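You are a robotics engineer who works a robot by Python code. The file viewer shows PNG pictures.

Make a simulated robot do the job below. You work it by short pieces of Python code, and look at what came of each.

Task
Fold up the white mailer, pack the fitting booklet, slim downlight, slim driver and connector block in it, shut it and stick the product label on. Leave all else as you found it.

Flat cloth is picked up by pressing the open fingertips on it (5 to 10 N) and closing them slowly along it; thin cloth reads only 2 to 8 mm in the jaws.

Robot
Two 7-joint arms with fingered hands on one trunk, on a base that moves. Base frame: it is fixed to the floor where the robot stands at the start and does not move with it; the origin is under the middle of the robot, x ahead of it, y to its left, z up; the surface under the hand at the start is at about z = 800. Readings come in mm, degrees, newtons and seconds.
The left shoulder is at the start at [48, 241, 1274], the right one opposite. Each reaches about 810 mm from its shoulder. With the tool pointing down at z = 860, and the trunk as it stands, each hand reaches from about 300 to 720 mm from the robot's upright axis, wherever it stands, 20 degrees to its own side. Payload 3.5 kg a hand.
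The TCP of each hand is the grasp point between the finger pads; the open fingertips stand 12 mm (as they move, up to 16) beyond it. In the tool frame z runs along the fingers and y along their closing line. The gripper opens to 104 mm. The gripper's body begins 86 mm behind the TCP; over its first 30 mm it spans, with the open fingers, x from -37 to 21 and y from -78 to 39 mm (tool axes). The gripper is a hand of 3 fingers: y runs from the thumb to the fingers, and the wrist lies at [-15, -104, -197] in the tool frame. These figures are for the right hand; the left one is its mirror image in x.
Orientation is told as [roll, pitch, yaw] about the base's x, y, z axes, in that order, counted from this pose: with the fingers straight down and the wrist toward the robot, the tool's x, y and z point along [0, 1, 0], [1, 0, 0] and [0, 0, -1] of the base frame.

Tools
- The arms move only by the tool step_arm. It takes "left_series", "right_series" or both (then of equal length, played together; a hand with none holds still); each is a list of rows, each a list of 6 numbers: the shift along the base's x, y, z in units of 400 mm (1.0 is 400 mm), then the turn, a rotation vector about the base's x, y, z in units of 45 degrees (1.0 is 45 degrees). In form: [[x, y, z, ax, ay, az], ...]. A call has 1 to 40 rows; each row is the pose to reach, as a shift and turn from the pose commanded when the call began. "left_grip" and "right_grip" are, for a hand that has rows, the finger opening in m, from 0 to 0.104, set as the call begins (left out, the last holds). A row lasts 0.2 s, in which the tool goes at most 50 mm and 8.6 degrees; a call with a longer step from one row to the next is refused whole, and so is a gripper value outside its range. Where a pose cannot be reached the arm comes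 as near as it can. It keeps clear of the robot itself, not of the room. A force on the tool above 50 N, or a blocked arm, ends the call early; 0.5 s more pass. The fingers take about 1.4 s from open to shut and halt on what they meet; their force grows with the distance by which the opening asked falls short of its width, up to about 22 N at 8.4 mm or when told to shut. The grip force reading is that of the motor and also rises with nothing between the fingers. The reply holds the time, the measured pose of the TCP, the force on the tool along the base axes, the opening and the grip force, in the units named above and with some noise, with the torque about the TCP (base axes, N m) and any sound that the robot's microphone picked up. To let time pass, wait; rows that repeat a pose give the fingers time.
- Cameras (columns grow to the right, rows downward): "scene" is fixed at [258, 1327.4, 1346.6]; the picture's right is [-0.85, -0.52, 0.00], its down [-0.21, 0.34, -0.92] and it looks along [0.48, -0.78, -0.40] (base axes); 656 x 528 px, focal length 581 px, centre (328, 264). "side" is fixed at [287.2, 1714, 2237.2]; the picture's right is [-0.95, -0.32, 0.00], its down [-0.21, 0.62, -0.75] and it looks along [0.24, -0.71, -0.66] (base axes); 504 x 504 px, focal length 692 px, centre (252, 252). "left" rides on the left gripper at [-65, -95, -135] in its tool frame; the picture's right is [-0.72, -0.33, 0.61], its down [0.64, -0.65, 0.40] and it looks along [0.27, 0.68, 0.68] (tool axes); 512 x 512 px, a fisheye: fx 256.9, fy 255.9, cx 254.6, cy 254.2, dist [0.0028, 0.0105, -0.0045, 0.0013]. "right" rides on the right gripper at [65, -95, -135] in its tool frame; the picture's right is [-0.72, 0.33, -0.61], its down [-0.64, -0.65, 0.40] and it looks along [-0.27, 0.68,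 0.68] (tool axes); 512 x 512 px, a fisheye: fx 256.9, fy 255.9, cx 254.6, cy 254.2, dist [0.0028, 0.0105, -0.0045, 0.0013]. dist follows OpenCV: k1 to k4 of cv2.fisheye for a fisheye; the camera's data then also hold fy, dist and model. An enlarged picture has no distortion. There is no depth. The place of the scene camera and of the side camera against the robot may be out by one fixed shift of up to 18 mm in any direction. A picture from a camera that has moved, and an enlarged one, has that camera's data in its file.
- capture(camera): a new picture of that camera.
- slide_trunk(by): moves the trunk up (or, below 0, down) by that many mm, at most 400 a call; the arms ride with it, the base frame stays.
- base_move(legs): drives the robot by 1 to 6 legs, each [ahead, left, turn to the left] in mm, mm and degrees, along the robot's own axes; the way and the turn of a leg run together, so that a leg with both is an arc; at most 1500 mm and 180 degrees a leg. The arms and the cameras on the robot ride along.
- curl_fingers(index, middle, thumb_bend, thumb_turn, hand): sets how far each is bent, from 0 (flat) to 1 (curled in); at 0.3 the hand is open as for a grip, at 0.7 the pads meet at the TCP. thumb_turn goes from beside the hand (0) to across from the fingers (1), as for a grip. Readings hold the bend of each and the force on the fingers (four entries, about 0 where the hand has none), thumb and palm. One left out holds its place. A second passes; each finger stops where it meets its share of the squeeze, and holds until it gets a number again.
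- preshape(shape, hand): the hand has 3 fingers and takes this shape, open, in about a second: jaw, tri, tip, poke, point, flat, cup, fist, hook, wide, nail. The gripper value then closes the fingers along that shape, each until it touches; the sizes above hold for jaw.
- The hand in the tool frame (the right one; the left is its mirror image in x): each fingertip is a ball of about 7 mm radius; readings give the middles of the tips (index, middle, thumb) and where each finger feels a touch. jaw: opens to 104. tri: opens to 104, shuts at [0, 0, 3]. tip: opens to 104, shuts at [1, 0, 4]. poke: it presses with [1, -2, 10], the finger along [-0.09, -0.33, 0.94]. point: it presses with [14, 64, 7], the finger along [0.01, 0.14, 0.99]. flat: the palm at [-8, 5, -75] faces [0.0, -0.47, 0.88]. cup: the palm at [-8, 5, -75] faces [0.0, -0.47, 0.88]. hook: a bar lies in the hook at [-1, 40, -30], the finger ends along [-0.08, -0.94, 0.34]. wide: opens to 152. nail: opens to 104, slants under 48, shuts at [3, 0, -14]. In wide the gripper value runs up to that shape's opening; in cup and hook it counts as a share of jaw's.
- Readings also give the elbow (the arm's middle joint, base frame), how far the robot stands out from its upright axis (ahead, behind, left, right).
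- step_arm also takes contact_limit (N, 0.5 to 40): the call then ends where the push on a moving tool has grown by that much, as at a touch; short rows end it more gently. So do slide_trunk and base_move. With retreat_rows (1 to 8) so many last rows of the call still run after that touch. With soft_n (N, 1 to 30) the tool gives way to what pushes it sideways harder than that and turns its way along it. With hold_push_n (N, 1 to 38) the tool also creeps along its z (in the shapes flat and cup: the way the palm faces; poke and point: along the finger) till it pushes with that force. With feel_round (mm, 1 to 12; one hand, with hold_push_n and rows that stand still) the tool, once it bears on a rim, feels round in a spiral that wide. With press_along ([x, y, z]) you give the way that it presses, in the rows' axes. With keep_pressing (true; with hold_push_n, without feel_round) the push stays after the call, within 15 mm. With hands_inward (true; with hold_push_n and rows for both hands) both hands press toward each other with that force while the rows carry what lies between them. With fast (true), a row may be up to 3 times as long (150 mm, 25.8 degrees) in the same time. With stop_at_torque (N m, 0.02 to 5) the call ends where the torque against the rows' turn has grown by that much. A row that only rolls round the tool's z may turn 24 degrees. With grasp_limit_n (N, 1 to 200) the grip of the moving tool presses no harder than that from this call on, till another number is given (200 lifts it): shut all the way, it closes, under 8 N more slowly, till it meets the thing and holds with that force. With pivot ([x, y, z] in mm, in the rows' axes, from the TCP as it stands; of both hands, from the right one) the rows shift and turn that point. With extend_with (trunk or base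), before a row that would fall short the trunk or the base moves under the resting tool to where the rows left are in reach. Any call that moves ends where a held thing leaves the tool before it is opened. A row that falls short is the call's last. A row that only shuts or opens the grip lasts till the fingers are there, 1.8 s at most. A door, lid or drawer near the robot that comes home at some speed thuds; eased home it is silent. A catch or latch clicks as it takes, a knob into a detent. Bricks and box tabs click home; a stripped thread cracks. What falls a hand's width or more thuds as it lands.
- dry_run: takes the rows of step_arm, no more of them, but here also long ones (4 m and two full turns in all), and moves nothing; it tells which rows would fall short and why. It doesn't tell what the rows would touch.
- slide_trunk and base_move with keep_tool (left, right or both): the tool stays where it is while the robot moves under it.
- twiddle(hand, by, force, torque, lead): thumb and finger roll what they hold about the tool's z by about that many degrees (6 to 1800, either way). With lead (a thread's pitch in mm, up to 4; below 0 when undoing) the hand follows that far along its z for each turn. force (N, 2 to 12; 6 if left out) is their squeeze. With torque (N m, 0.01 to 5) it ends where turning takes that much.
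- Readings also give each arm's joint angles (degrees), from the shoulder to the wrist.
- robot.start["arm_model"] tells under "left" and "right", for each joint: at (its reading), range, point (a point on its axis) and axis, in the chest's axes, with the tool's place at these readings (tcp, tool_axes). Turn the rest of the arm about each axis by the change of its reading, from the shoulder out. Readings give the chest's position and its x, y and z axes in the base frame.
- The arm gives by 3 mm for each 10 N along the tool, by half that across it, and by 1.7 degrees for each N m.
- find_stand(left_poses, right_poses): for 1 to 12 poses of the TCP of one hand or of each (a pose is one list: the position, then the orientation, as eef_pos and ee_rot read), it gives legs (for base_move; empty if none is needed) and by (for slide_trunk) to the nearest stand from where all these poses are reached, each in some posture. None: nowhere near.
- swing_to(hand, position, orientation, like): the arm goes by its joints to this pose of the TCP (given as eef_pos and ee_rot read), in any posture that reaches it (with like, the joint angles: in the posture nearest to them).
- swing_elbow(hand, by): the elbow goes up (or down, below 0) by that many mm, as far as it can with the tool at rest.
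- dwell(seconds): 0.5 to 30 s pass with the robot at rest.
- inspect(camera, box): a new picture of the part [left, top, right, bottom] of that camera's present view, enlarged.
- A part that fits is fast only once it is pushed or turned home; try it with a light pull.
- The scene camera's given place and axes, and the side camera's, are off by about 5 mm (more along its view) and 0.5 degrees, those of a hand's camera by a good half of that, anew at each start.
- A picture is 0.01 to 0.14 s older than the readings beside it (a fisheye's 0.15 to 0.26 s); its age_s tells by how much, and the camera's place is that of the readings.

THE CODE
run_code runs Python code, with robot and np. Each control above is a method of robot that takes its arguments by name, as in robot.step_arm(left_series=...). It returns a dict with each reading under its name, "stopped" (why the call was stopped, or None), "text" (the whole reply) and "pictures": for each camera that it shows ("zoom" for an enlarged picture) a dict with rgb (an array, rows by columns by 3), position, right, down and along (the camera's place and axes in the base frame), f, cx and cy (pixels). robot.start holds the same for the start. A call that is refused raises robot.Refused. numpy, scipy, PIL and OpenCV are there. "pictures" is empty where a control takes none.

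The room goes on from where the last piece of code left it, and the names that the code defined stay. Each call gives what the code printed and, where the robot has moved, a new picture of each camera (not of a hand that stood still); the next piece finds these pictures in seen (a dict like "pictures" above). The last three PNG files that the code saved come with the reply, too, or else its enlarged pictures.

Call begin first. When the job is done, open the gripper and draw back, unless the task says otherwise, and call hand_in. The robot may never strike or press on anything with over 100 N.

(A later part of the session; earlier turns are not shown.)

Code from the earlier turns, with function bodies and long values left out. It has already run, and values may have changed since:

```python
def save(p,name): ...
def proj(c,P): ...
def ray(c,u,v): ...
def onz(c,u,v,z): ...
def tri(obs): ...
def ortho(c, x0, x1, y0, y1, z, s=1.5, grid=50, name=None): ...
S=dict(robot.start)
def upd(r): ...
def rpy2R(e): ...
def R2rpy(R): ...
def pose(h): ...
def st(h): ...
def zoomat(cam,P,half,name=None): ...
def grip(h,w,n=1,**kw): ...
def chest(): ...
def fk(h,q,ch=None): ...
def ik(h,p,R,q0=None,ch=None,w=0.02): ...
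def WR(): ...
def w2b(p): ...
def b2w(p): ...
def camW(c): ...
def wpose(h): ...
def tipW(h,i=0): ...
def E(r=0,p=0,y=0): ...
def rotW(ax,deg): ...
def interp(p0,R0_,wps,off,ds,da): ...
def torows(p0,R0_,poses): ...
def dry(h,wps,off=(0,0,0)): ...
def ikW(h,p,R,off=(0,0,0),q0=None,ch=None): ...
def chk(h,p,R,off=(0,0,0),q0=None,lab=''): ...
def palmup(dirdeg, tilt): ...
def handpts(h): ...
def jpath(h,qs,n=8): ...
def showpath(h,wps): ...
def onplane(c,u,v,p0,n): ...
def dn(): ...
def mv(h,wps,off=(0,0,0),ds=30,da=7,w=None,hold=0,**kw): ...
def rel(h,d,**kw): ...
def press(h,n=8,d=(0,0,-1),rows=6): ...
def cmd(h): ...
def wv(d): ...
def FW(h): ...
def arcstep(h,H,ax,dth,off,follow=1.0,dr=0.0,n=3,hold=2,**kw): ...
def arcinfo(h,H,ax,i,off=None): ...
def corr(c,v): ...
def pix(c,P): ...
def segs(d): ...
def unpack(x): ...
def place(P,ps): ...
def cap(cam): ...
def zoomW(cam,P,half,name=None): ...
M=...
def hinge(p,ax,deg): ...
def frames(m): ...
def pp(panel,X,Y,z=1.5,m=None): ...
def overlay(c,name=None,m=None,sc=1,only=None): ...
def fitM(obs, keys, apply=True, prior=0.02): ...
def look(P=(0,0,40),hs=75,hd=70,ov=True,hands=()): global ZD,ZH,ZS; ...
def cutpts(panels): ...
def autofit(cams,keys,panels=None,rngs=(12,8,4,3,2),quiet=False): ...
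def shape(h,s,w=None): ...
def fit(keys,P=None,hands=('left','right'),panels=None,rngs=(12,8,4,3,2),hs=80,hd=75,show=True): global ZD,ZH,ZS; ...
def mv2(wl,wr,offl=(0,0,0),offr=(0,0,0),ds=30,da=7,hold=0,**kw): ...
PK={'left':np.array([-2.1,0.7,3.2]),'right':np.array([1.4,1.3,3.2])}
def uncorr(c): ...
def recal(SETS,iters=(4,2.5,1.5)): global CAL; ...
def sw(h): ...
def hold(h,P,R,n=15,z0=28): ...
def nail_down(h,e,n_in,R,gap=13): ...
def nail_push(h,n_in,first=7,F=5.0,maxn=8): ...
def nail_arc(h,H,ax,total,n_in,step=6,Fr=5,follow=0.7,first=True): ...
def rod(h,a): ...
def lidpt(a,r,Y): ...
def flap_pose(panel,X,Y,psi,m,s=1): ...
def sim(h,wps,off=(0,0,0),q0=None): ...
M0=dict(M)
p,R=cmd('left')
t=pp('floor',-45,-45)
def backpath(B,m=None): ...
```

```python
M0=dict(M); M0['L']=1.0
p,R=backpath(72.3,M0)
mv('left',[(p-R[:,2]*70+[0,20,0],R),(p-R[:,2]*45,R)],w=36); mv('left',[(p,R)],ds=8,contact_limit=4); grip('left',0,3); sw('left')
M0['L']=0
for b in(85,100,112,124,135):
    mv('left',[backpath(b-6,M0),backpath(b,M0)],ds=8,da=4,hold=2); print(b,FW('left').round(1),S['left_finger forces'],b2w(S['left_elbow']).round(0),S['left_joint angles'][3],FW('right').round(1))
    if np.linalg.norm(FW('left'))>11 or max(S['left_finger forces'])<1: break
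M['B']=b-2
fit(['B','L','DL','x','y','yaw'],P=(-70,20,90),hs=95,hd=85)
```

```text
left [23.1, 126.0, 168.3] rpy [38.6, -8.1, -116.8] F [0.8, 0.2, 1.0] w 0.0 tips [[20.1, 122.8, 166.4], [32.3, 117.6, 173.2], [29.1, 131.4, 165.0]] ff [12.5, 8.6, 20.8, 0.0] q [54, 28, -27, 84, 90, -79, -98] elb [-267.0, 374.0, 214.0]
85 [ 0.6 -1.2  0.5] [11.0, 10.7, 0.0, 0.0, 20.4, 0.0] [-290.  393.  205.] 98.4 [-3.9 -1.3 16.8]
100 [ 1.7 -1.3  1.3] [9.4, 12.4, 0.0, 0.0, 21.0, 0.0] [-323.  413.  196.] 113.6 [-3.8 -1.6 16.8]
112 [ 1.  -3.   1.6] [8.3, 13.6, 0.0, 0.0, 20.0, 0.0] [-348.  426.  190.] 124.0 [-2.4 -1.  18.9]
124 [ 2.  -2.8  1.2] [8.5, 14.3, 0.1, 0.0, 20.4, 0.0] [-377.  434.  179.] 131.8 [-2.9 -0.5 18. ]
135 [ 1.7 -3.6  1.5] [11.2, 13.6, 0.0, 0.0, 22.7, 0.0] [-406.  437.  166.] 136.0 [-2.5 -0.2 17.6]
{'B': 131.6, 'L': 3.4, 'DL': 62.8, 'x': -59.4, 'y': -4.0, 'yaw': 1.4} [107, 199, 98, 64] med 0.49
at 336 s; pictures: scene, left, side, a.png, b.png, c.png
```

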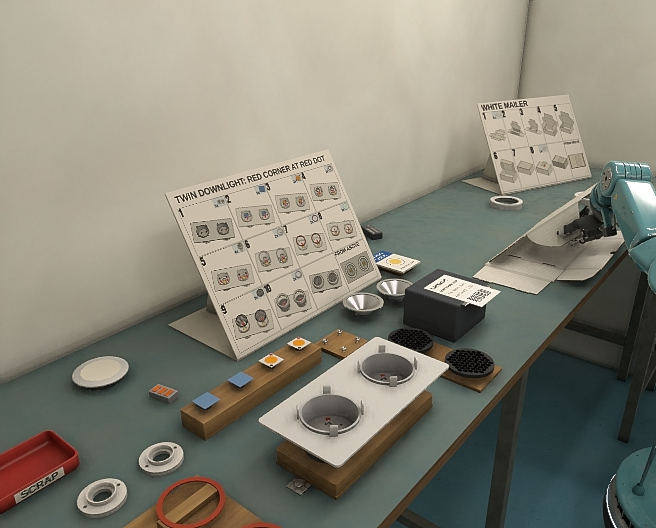

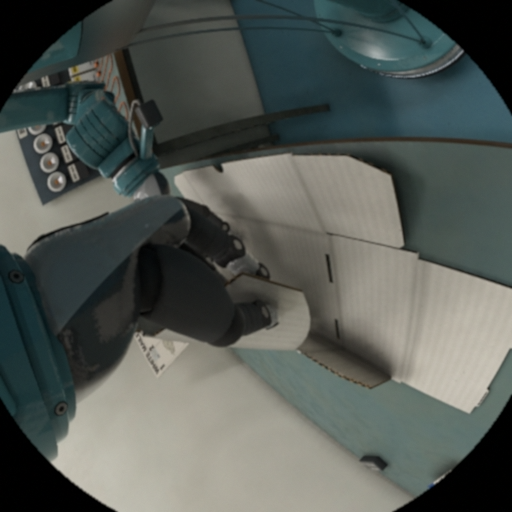

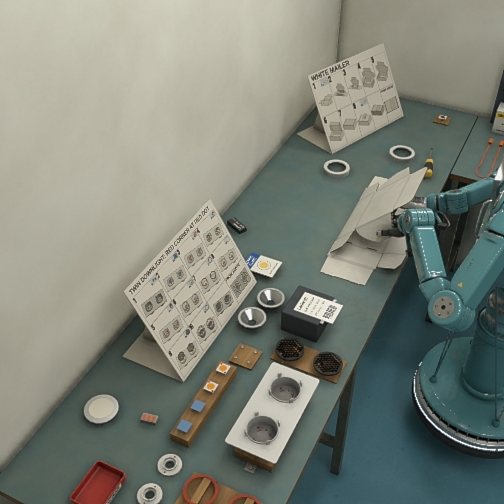

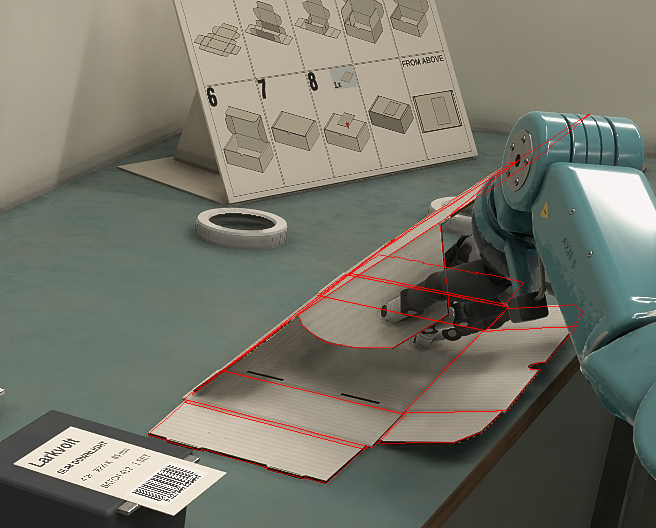

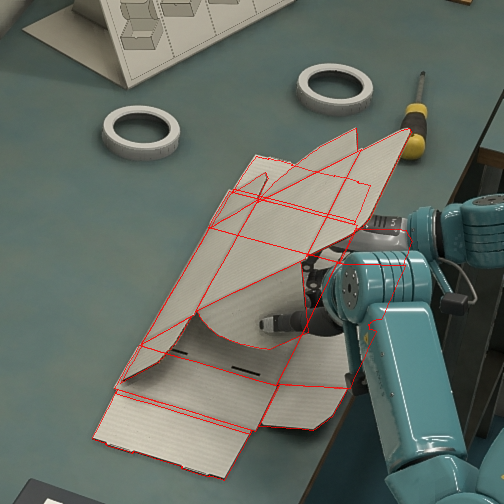

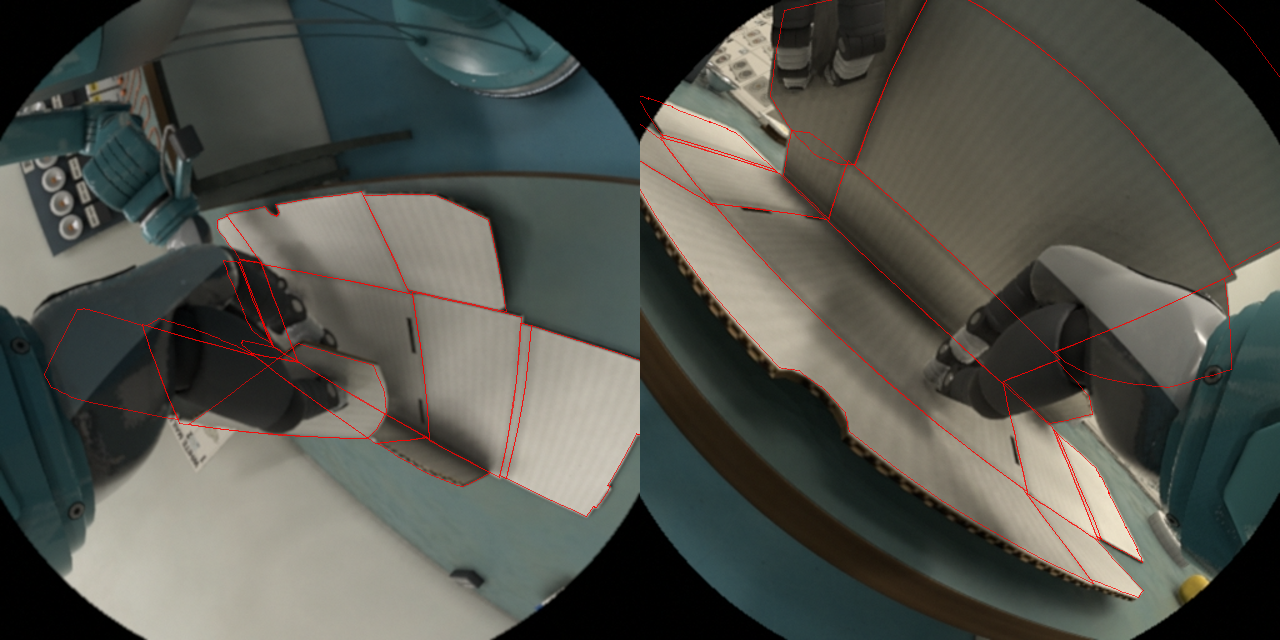

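```python
mv('left',[backpath(137,M0)],ds=8,da=4,hold=1); upd(robot.dwell(seconds=6)); print(FW('left').round(1))
mv('left',[backpath(b,M0) for b in(128,119,110,101,93)],ds=8,da=4,hold=2); print(FW('left').round(1))
grip('left',30,3)
p,R=cmd('left'); mv('left',[(p+[-50,25,15],R)],ds=8,contact_limit=4); mv('left',[(p+[-110,90,20],R)])
upd(robot.dwell(seconds=3))
M.update(B=88,L=2,DL=62)
fit(['B','L','DL','x','y','yaw'],P=(-10,20,130),hs=95,hd=85,show=False)
```

```text
[ 1.6 -3.3  2.5]
[-0.7  0.5  0. ]
{'B': 96.6, 'L': -7.6, 'DL': 54.0, 'x': -58.9, 'y': -4.2, 'yaw': 1.4} [156, 123, 128, 78] med 0.56
at 356 s; pictures: scene, left, side, a.png, b.png
```

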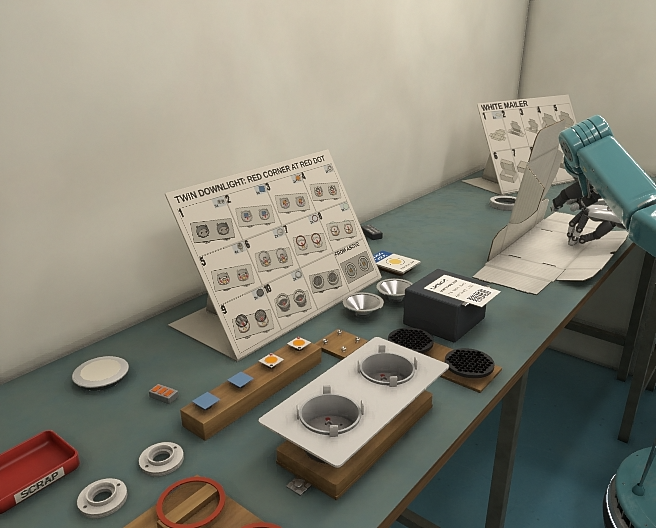

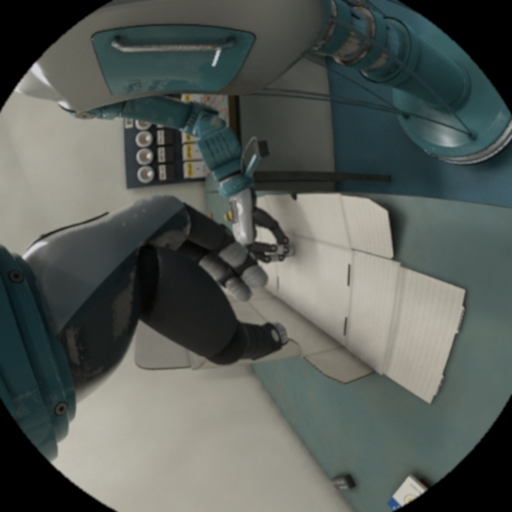

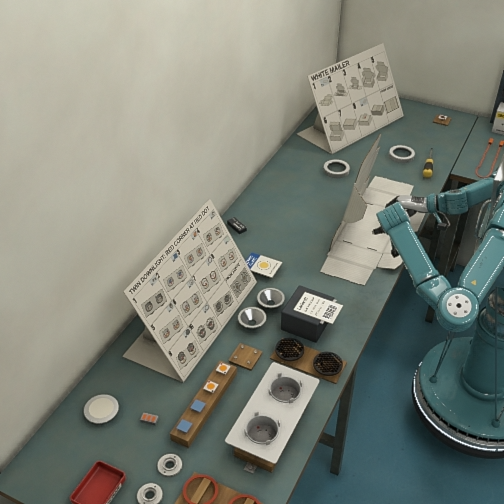

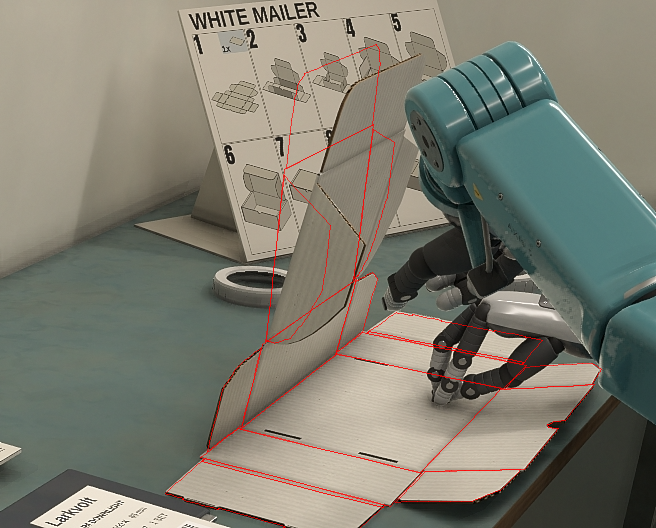

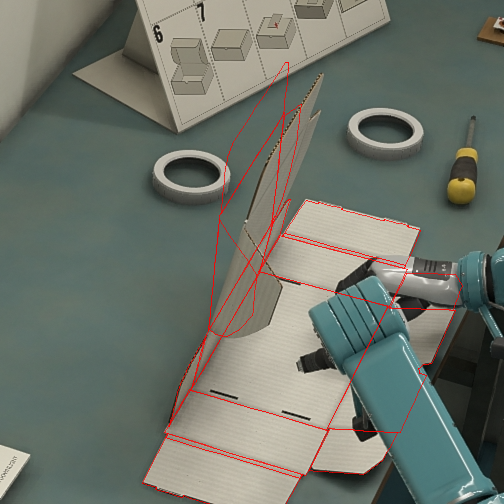

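```python
M.update(B=99,L=3,DL=62)
fit(['B','L','DL'],P=(-10,20,130),hs=95,hd=85,show=False,rngs=(6,4,3,2))
def wrench(D,m,lean=25,X=258,d=52,s=1,side=1):
    # fingers behind the crease, thumb on the wing's inner face (side=1)
    mm=dict(m); mm['DL']=D; f=frames(mm); TD=f['DL']; TL=f['L']
    th=(TD@[X,106+d,1.5+9,1])[:3]; fi=(TL@[X,104,1.5-12,1])[:3]
    y=fi-th; w=np.linalg.norm(y); y/=w; z=-TL[:3,0]
    z=z*np.cos(np.radians(lean))-TL[:3,1]*np.sin(np.radians(lean)); z-=y*(z@y); z/=np.linalg.norm(z)
    R=np.stack([np.cross(y,z),y,z],1); return (th+fi)/2-z*3,R,w
mm=dict(M,B=90,L=0)
for D in(62,30,0,-35):
    p,R,w=wrench(D,mm); print(D,round(w)); sim('left',[(p,R)])
```

```text
{'B': 96.7, 'L': 2.8, 'DL': 61.1} [211, 146, 119, 90] med 0.54
62 65
[ -5. 112. 186.] [-24.   0. -15.] err 0.0 0.0 q [ 46.  13. -14. 105.  41. -96.  24.] elb [-275.  304.  172.] wr [-81. 230. 360.]
30 62
[  4. 123. 187.] [-19.   0. -41.] err 0.0 0.0 q [ 58.  23. -25.  89.  65. -90.   0.] elb [-245.  346.  226.] wr [-23. 251. 368.]
0 58
[ 16. 129. 187.] [-10.   0. -67.] err 0.0 0.0 q [ 67.  21. -32.  74.  74. -94. -30.] elb [-219.  335.  263.] wr [ 19. 244. 379.]
-35 51
[ 31. 127. 187.] [   5.    0. -100.] err 0.0 0.0 q [ 73.  17. -36.  63.  79. -98. -69.] elb [-203.  316.  287.] wr [ 46. 230. 385.]
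at 356 s; pictures: a.png, b.png
```

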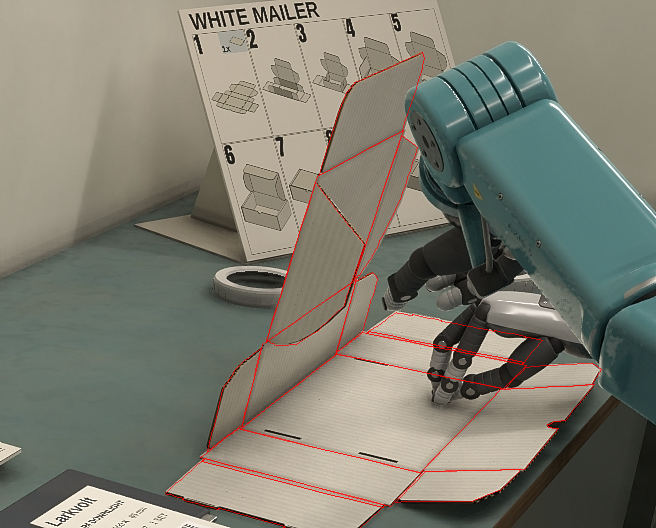

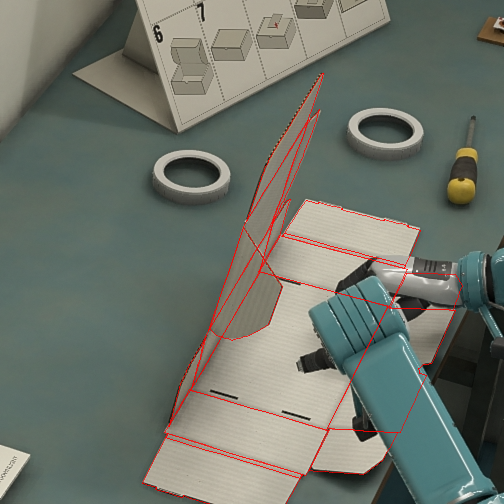

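```python
mm=dict(M)
p,R,w=wrench(88,mm); print(p,R2rpy(R),w)
mv('left',[([-110,220,290],E(0,0,-60)),(p-R[:,2]*95,R)],w=70); sw('left')
mv('left',[(p+R[:,1]*-4,R)],ds=8,contact_limit=3); sw('left')
grip('left',46,2); mv('left',[(p,R)]); sw('left')
fit([],P=(-10,100,180),hs=55,hd=50,show=True)
```

```text
[-32.2808747   99.16302958 181.10327553] [-25.69719567  -9.44602146   6.09148773] 64.4907673155546
left [-49.1, 139.2, 265.5] rpy [-26.3, -9.4, 6.4] F [-0.7, 0.4, 0.3] w 67.8 tips [[-7.7, 136.6, 271.0], [-7.4, 151.3, 263.7], [-90.8, 132.9, 256.2]] ff [0.0, 0.0, 0.1, 0.1] q [55, 40, -32, 132, 42, -90, 71] elb [-288.0, 425.0, 244.0]
left [-36.3, 101.4, 182.2] rpy [-26.2, -9.4, 6.1] F [0.2, -0.1, -0.6] w 67.8 tips [[5.1, 98.6, 187.7], [5.5, 113.3, 180.4], [-78.0, 95.4, 172.9]] ff [0.0, 0.1, 0.0, 0.0] q [46, 35, -41, 127, 26, -81, 71] elb [-301.0, 398.0, 202.0]
left [-32.5, 99.6, 181.3] rpy [-25.5, -9.2, 6.1] F [0.3, 0.3, 0.2] w 46.9 tips [[-2.3, 96.5, 184.5], [-3.0, 110.6, 177.1], [-62.1, 95.3, 173.2]] ff [0.0, 0.1, 0.0, 0.1] q [47, 34, -42, 126, 26, -81, 70] elb [-296.0, 396.0, 200.0]
at 366 s; pictures: scene, left, side, a.png, b.png, c.png
```

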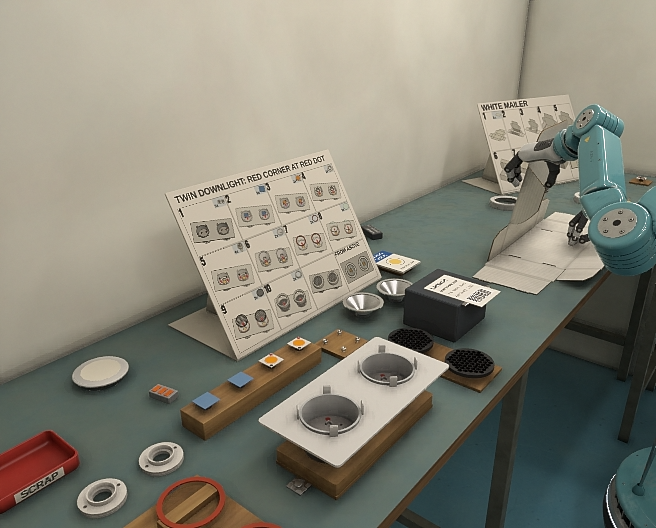

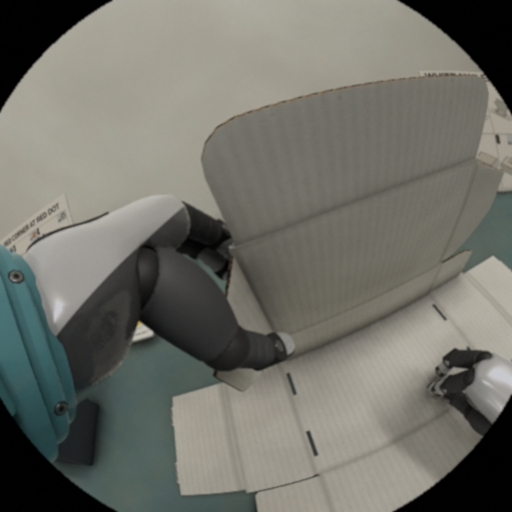

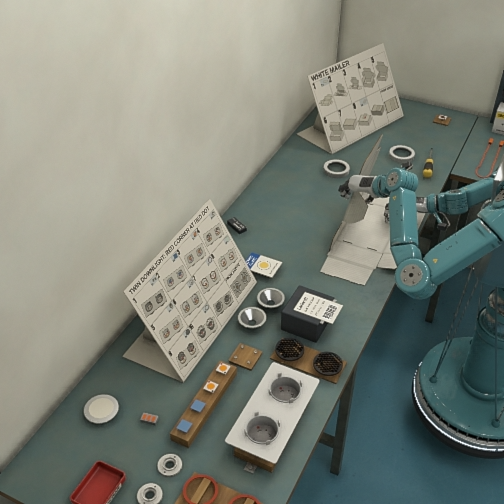

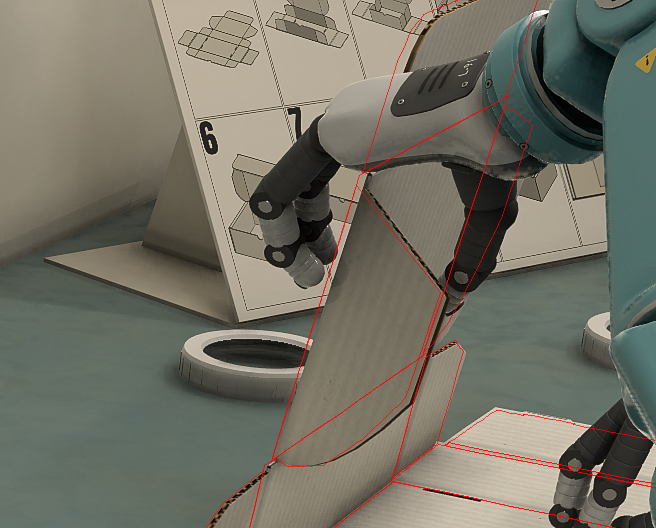

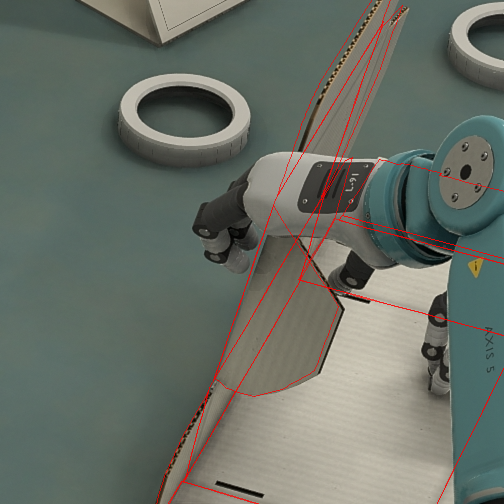

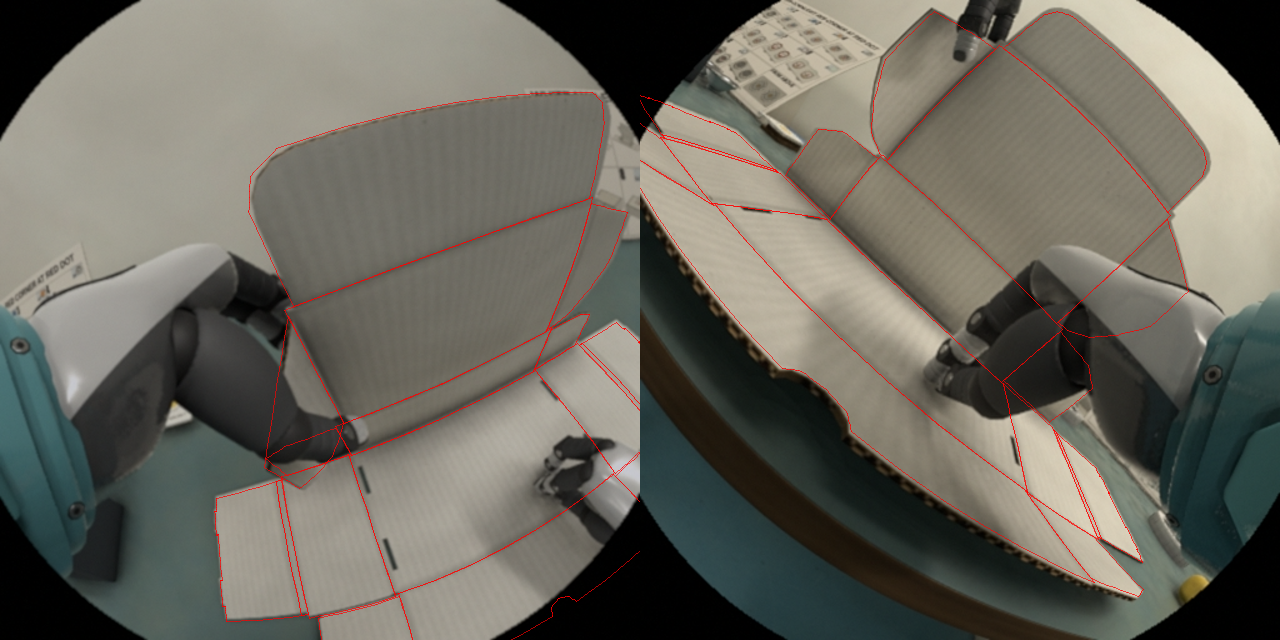

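```python
for D in(65,45,25,5,-15,-32):
    p,R,w=wrench(D+9,mm); p2,R2,w=wrench(D,mm)
    mv('left',[(p,R),(p2,R2)],ds=8,da=5,hold=2); print(D,FW('left').round(1),S['left_wrist_torque'],S['left_finger forces'],S['left_grip_width'])
    if np.linalg.norm(FW('left'))>8: break
M['DL']=-22
fit(['B','L','DL','x','y','yaw'],P=(-10,100,150),hs=70,hd=65,show=True)
```

```text
65 [ 0.4 -0.2  0. ] [0.0, -0.01, 0.01] [0.1, 0.0, 0.0, 0.0, 0.3, 0.1] 46.9
45 [-0.3 -0.7 -0.3] [0.01, 0.01, 0.04] [0.3, 0.0, 0.1, 0.1, 0.8, 0.0] 46.7
25 [0.3 0.7 0.4] [0.01, -0.03, 0.1] [1.0, 0.0, 0.0, 0.1, 0.9, 0.1] 46.6
5 [ 0.4 -1.2 -0.4] [0.0, -0.02, 0.09] [0.7, 0.0, 0.1, 0.1, 0.7, 0.0] 46.4
-15 [-0.9  1.2 -0.3] [-0.05, 0.09, 0.01] [0.1, 0.0, 0.0, 0.0, 0.9, 0.7] 45.7
-32 [-0.7  0.   0.6] [0.01, 0.06, 0.09] [1.0, 0.0, 0.1, 0.0, 1.3, 0.0] 46.4
{'B': 101.0, 'L': 1.2, 'DL': -40.1, 'x': -57.4, 'y': -4.7, 'yaw': 1.4} [64, 66, 121, 66] med 0.61
at 375 s; pictures: scene, left, side, a.png, b.png, c.png
```

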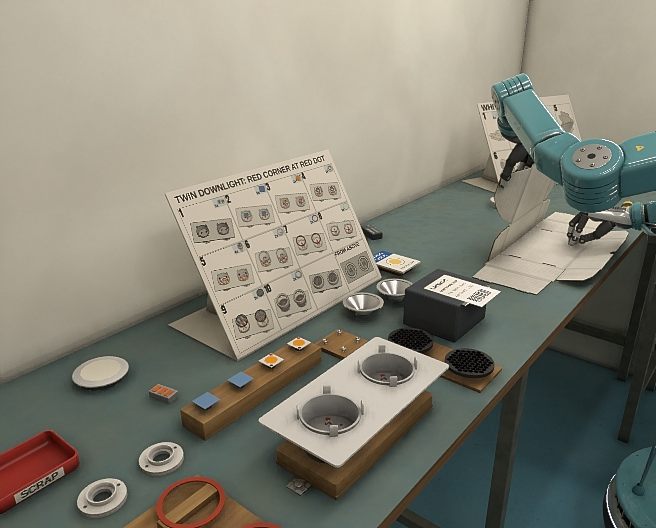

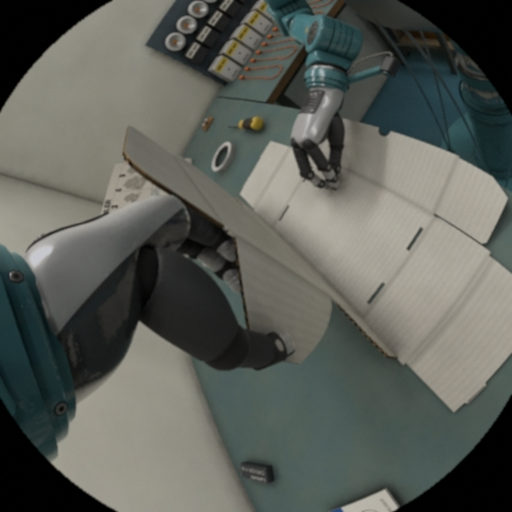

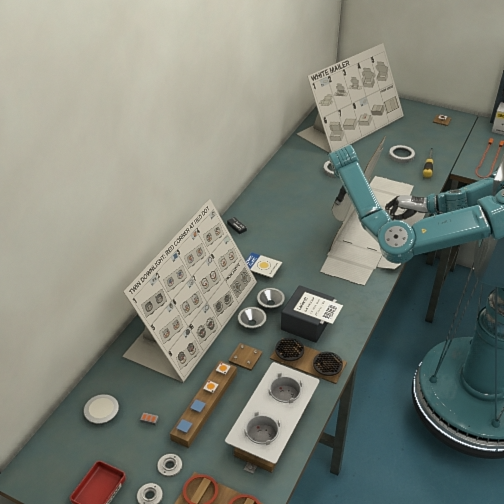

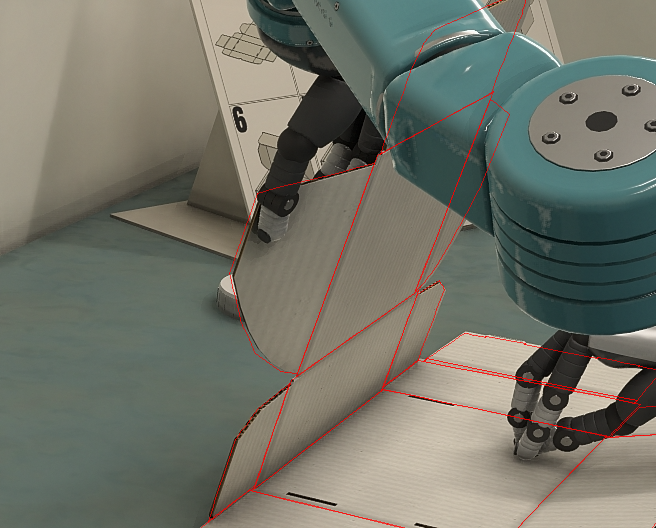

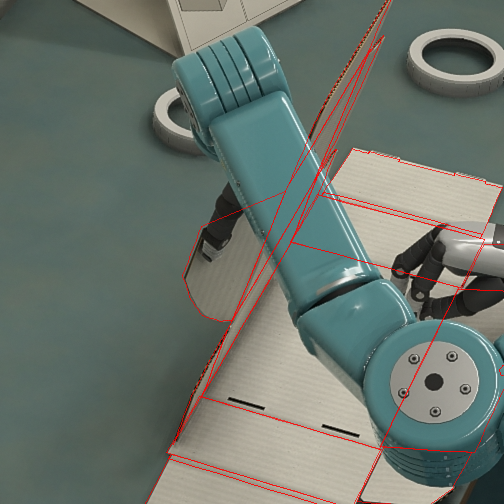

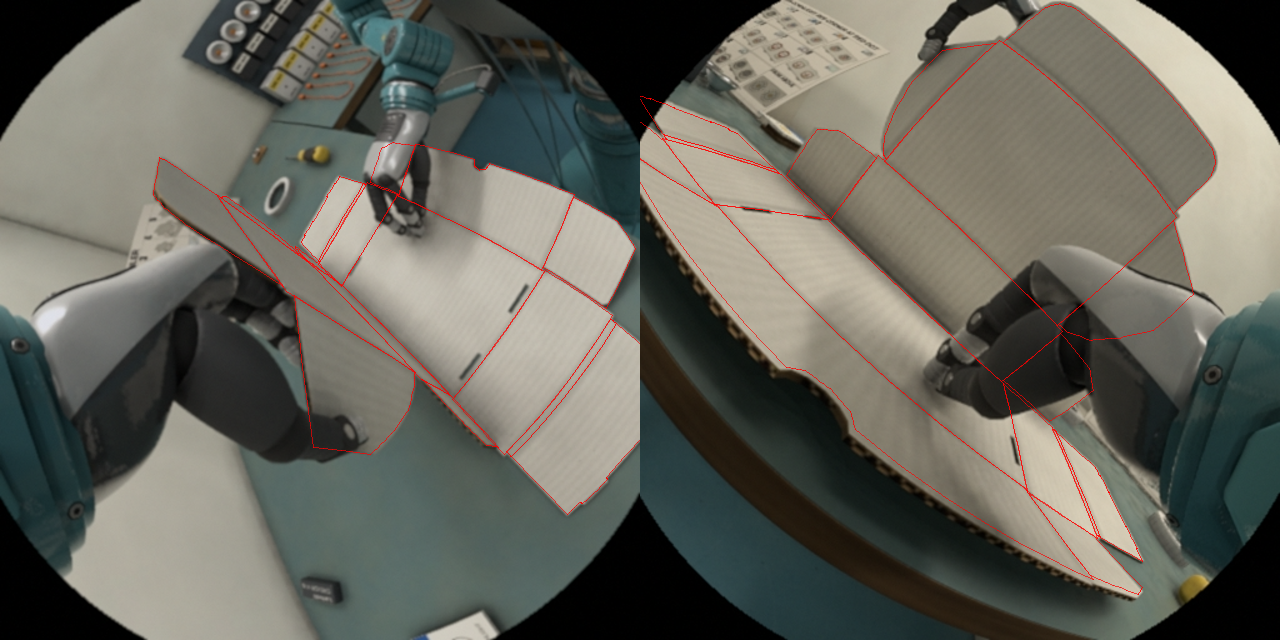

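```python
for D in(-20,-5,10):
    p,R,w=wrench(D,mm); mv('left',[(p,R)],ds=8,da=5)
p,R=cmd('left'); mv('left',[(p+[-3,25,55],R),(p+[-40,110,70],R)],ds=10,contact_limit=4); sw('left')
M.update(DL=-5,B=97,L=2)
fit(['B','L','DL'],P=(-10,50,130),hs=85,hd=75,show=True,rngs=(16,10,6,3,2))
```

```text
left [-55.6, 236.6, 253.2] rpy [-4.5, -4.8, -59.0] F [-0.4, -0.6, -1.1] w 46.3 tips [[-45.5, 207.6, 251.6], [-31.2, 216.5, 250.0], [-71.7, 263.0, 247.5]] ff [0.0, 0.0, 0.0, 0.1] q [66, 54, -36, 103, 95, -82, -18] elb [-310.0, 478.0, 308.0]
{'B': 98.8, 'L': 1.2, 'DL': -7.7} [143, 120, 133, 63] med 0.66
at 385 s; pictures: scene, left, side, a.png, b.png, c.png
```

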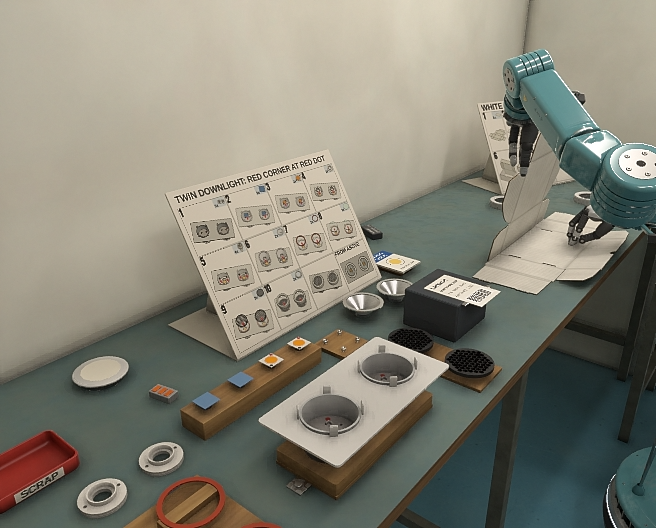

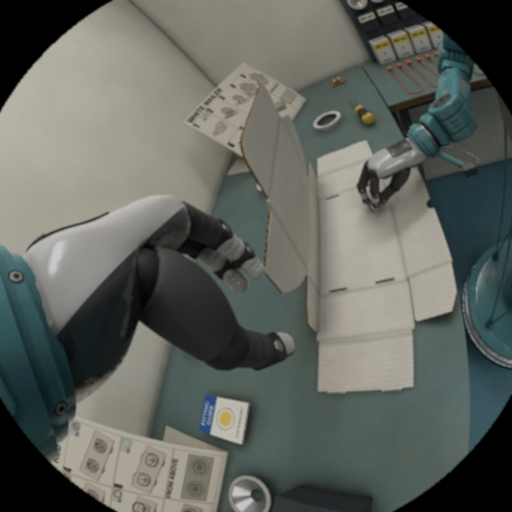

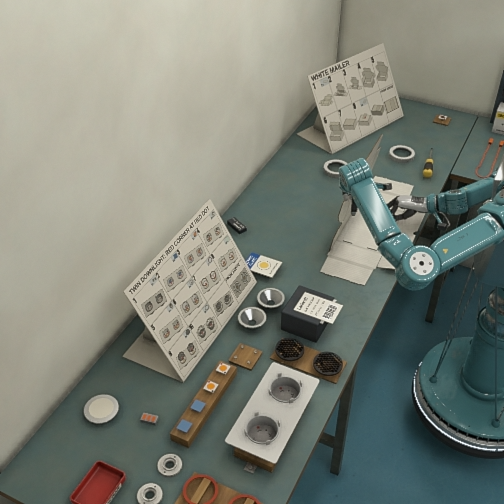

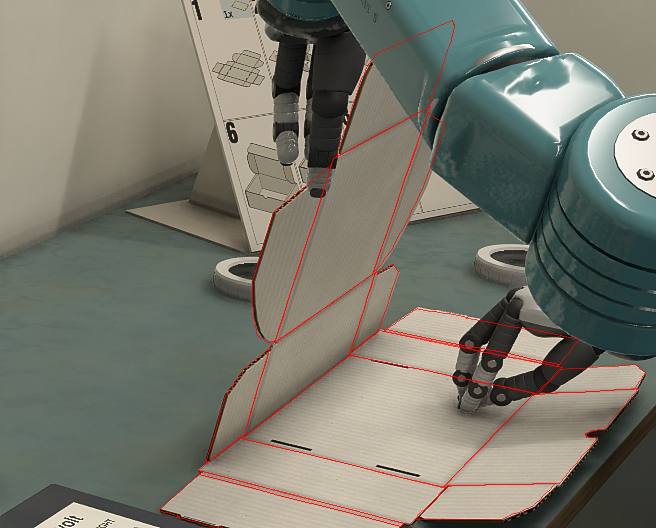

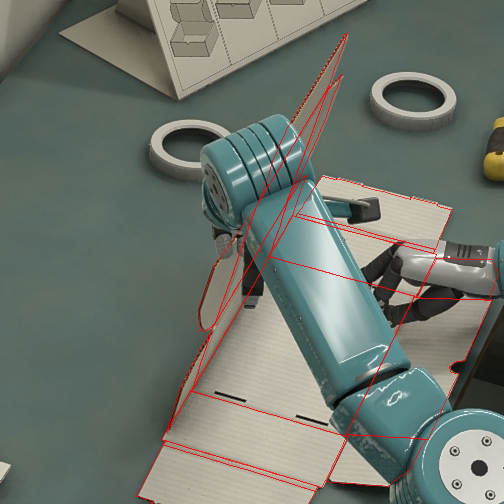

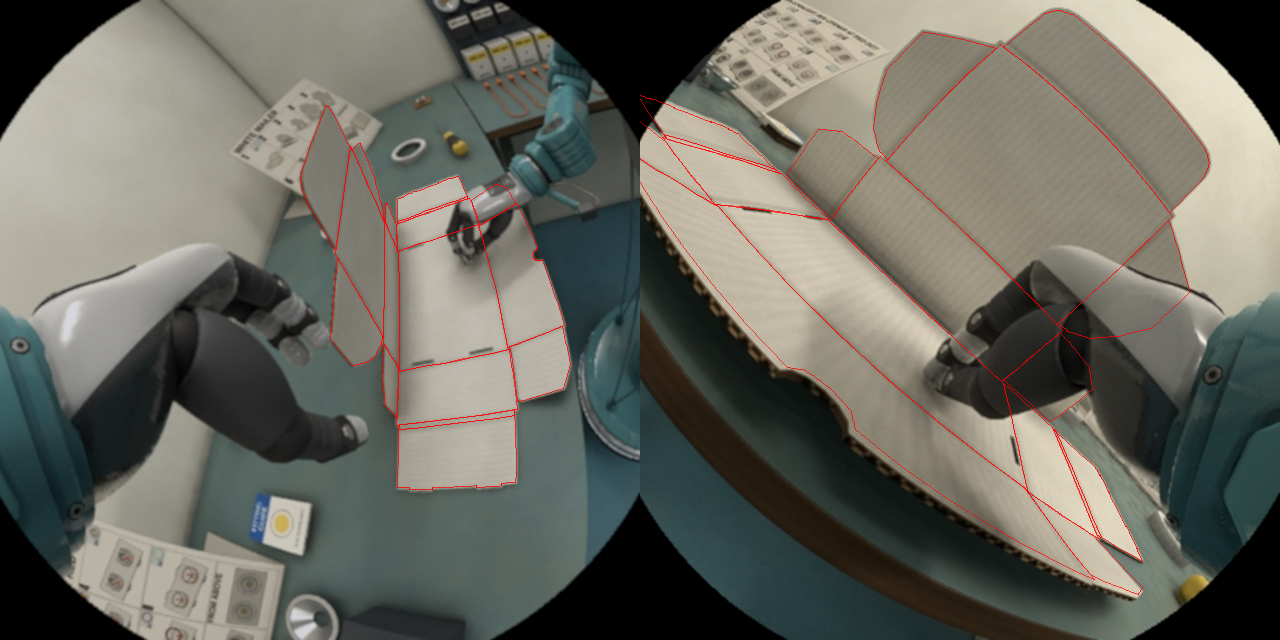

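```python
mv('left',[([-110,200,200],E(0,-20,-45))]); shape('left','point'); PT={'left':np.array(S['left_fingertips'][0])}; PT['right']=PT['left']*[-1,1,1]; print(PT)
Rq=E(0,-25,-35)
def bpt(B,r=100,Y=65,o=9.5): return pp('B',75.8+r,Y,1.5+o,dict(M,B=B))
mv('left',[(bpt(120,115),Rq),(bpt(106),Rq)],off=PT['left']); sw('left')
mv('left',[(bpt(b),Rq) for b in(95,85,75,65,57)],off=PT['left'],ds=6,hold=3); print(FW('left'),S['left_finger forces'])
M['B']=57; fit(['B','L'],P=(20,30,100),hs=85,hd=75,show=False)
mv('left',[(bpt(b),Rq) for b in(70,85,100,115)],off=PT['left'],ds=8,hold=6)
M['B']=88; fit(['B','L'],P=(0,30,130),hs=85,hd=75,show=False,rngs=(20,12,6,3,2))
```

```text
{'left': array([-14.3,  65.7,  -2.2]), 'right': array([14.3, 65.7, -2.2])}
left [-61.4, 107.0, 63.9] rpy [0.4, -24.8, -34.9] F [-0.6, -0.3, 0.1] w 0.1 tips [[-22.0, 63.3, 90.1], [-81.2, 132.4, 113.5], [-57.4, 83.4, 101.2]] ff [0.1, 0.1, 0.0, 0.0] q [24, 40, -40, 120, 22, -43, 22] elb [-387.0, 416.0, 162.0]
[-0.74872156 -1.20806292 -0.6       ] [0.6, 0.0, 0.0, 0.0, 0.0, 0.1]
{'B': 55.9, 'L': -0.3} [176, 197, 109, 98] med 0.62
{'B': 66.7, 'L': 28.6} [87, 110, 105, 87] med 0.67
at 398 s; pictures: scene, left, side, a.png, b.png
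```

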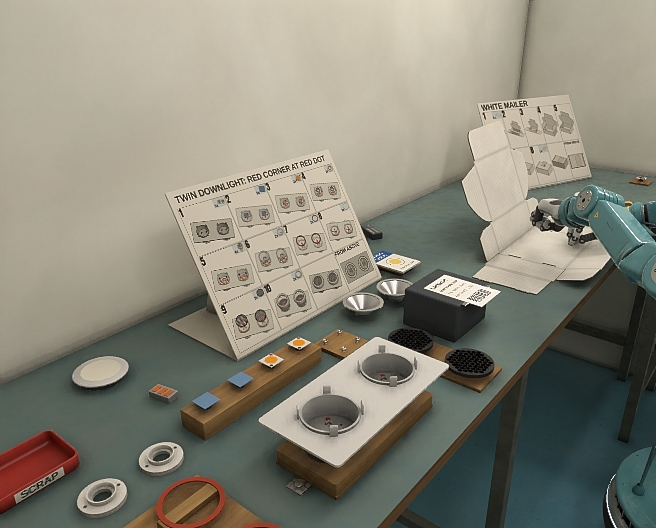

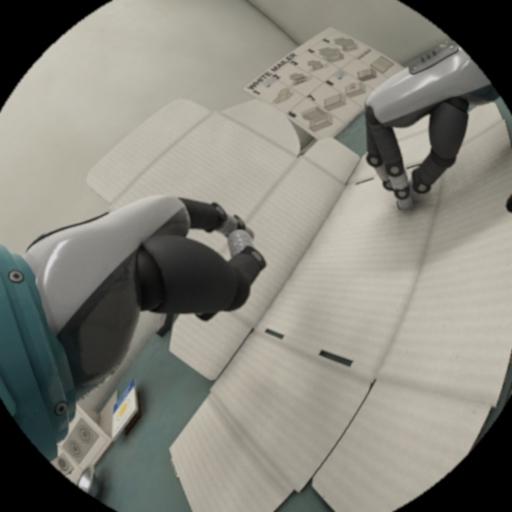

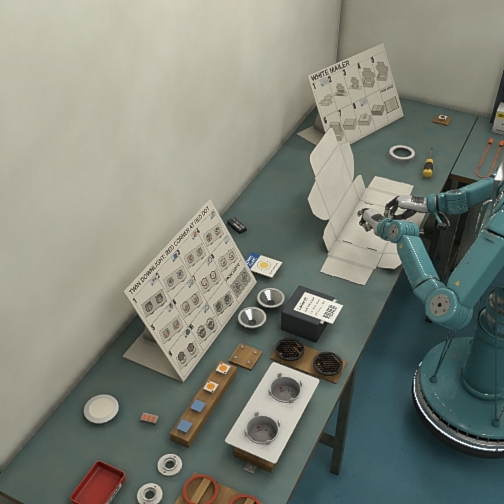

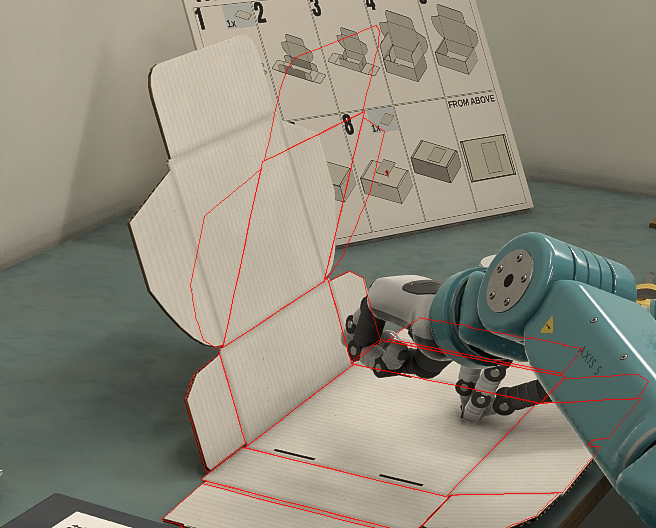

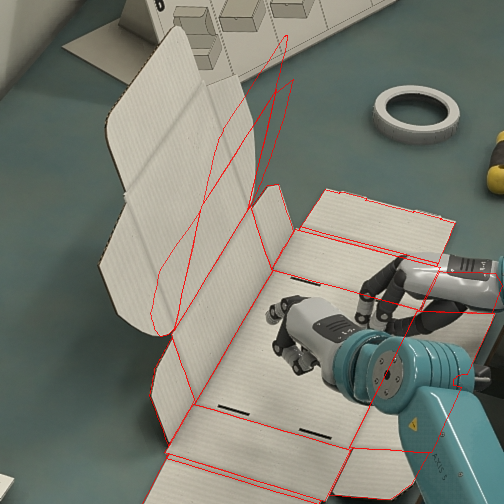

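```python
M.update(B=66.7,L=0); fit(['B','L'],P=(0,30,130),hs=85,hd=75,show=False,rngs=(6,3,2))
mv('left',[([-70,170,150],Rq)]); shape('left','poke')
def tpt(B,Y=82,o=9.5,L=0): return pp('T',328,Y,1.5-o,dict(M,B=B,L=L))
Rr=rotW([0,0,1],-8)@rod('left',80)
mv('left',[([20,240,220],E(-40,0,-20)),(tpt(M['B']-3,215),Rr),(tpt(M['B']-3,125),Rr)],off=PK['left']); 
mv('left',[(tpt(M['B']-3),Rr)],off=PK['left'],ds=8,contact_limit=2); sw('left')
mv('left',[(tpt(b,L=l),Rr) for b,l in[(72,1),(80,2),(90,3),(100,4),(110,5),(118,6)]],off=PK['left'],ds=12,hold=2); sw('left')
M.update(B=118,L=6); fit(['B','L'],P=(-50,20,110),hs=95,hd=85,show=False)
```

```text
{'B': 66.7, 'L': -0.4} [141, 196, 112, 87] med 0.57
  >> left hand out of reach, approached as far as the arm can: row 13 (row 13: the arm is stretched; short by 5.0 mm and 2.0 degrees)
left [139.1, 87.4, 222.5] rpy [-79.8, 0.2, -7.9] F [0.7, -0.3, -1.0] w 0.0 tips [[139.9, 84.1, 223.9], [141.4, 135.5, 222.6], [142.4, 126.3, 235.2]] ff [0.1, 0.1, 0.0, 0.1] q [65, 15, -27, 42, 108, -56, 4] elb [-219.0, 305.0, 247.0]
left [-113.0, 80.1, 217.7] rpy [-80.1, -0.2, -8.2] F [0.7, 0.1, 0.3] w 0.0 tips [[-112.2, 76.8, 219.1], [-110.4, 128.2, 217.5], [-109.6, 119.1, 230.2]] ff [0.4, 0.0, 0.0, 0.0] q [21, 49, -28, 122, 93, -27, 43] elb [-407.0, 459.0, 192.0]
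{'B': 118.6, 'L': 5.5} [75, 197, 60, 49] med 0.59
at 415 s; pictures: scene, left, side, a.png, b.png
```

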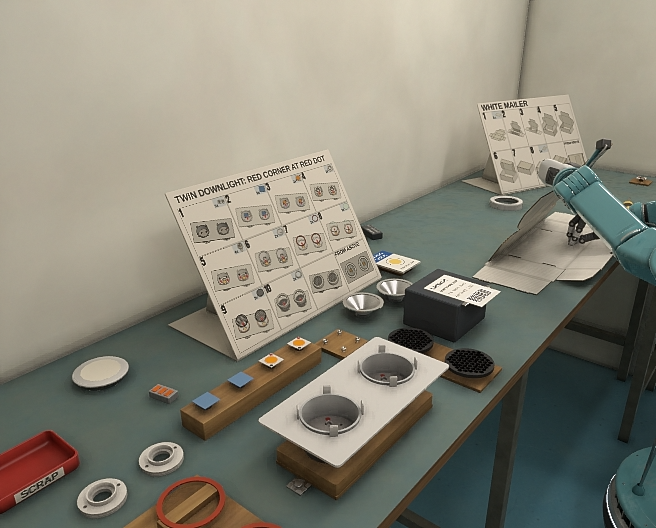

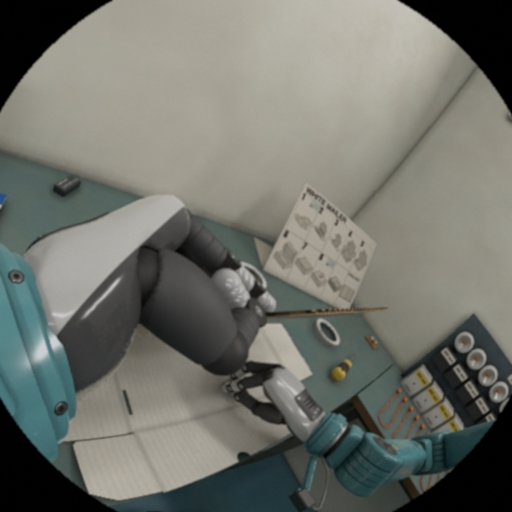

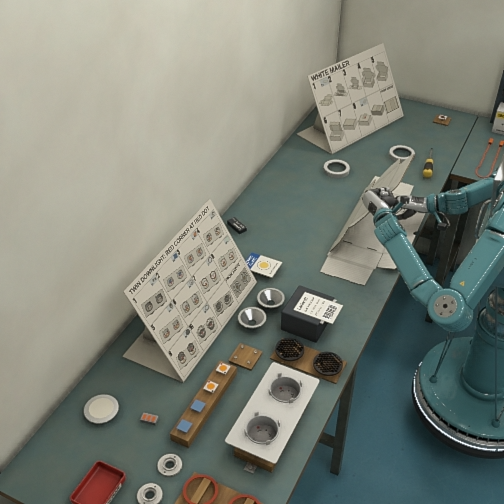

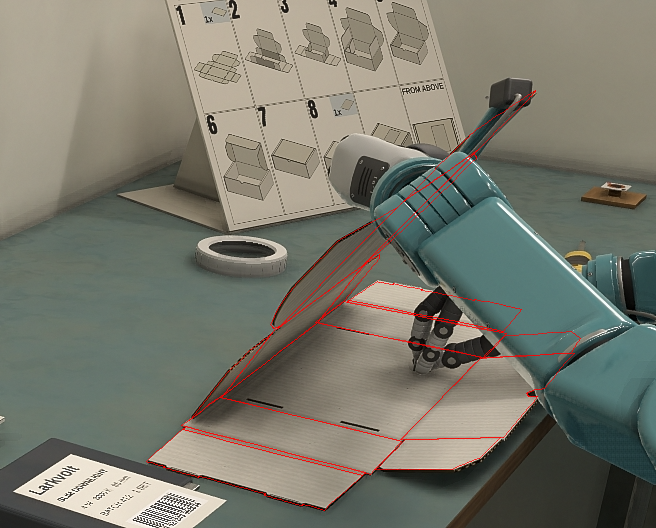

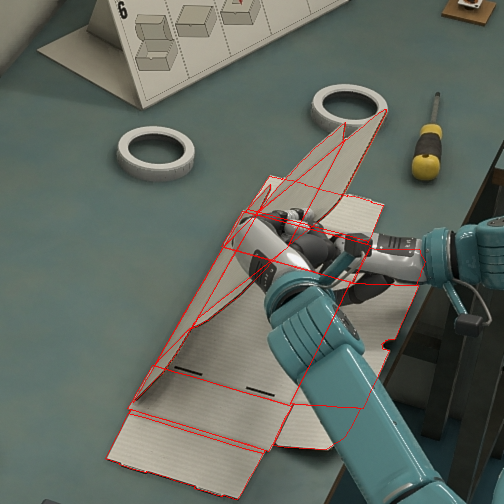

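```python
def backtry(b):
    mv('left',[(tpt(b,L=6),Rr)],off=PK['left'],ds=12,hold=3)
    mv('left',[(tpt(x,L=l),Rr) for x,l in[(112,4),(102,3),(92,1),(84,0),(74,0)]],off=PK['left'],ds=12,hold=8)
    M.update(B=85,L=1); fit(['B','L'],P=(0,30,130),hs=85,hd=75,show=False,rngs=(25,14,6,3,2)); print(S['left_finger forces'])
backtry(122)
```

```text
{'B': 88.5, 'L': 1.7} [108, 159, 44, 64] med 0.55
[0.1, 0.0, 0.0, 0.0, 0.0, 0.0]
at 422 s; pictures: scene, left, side, a.png, b.png
```

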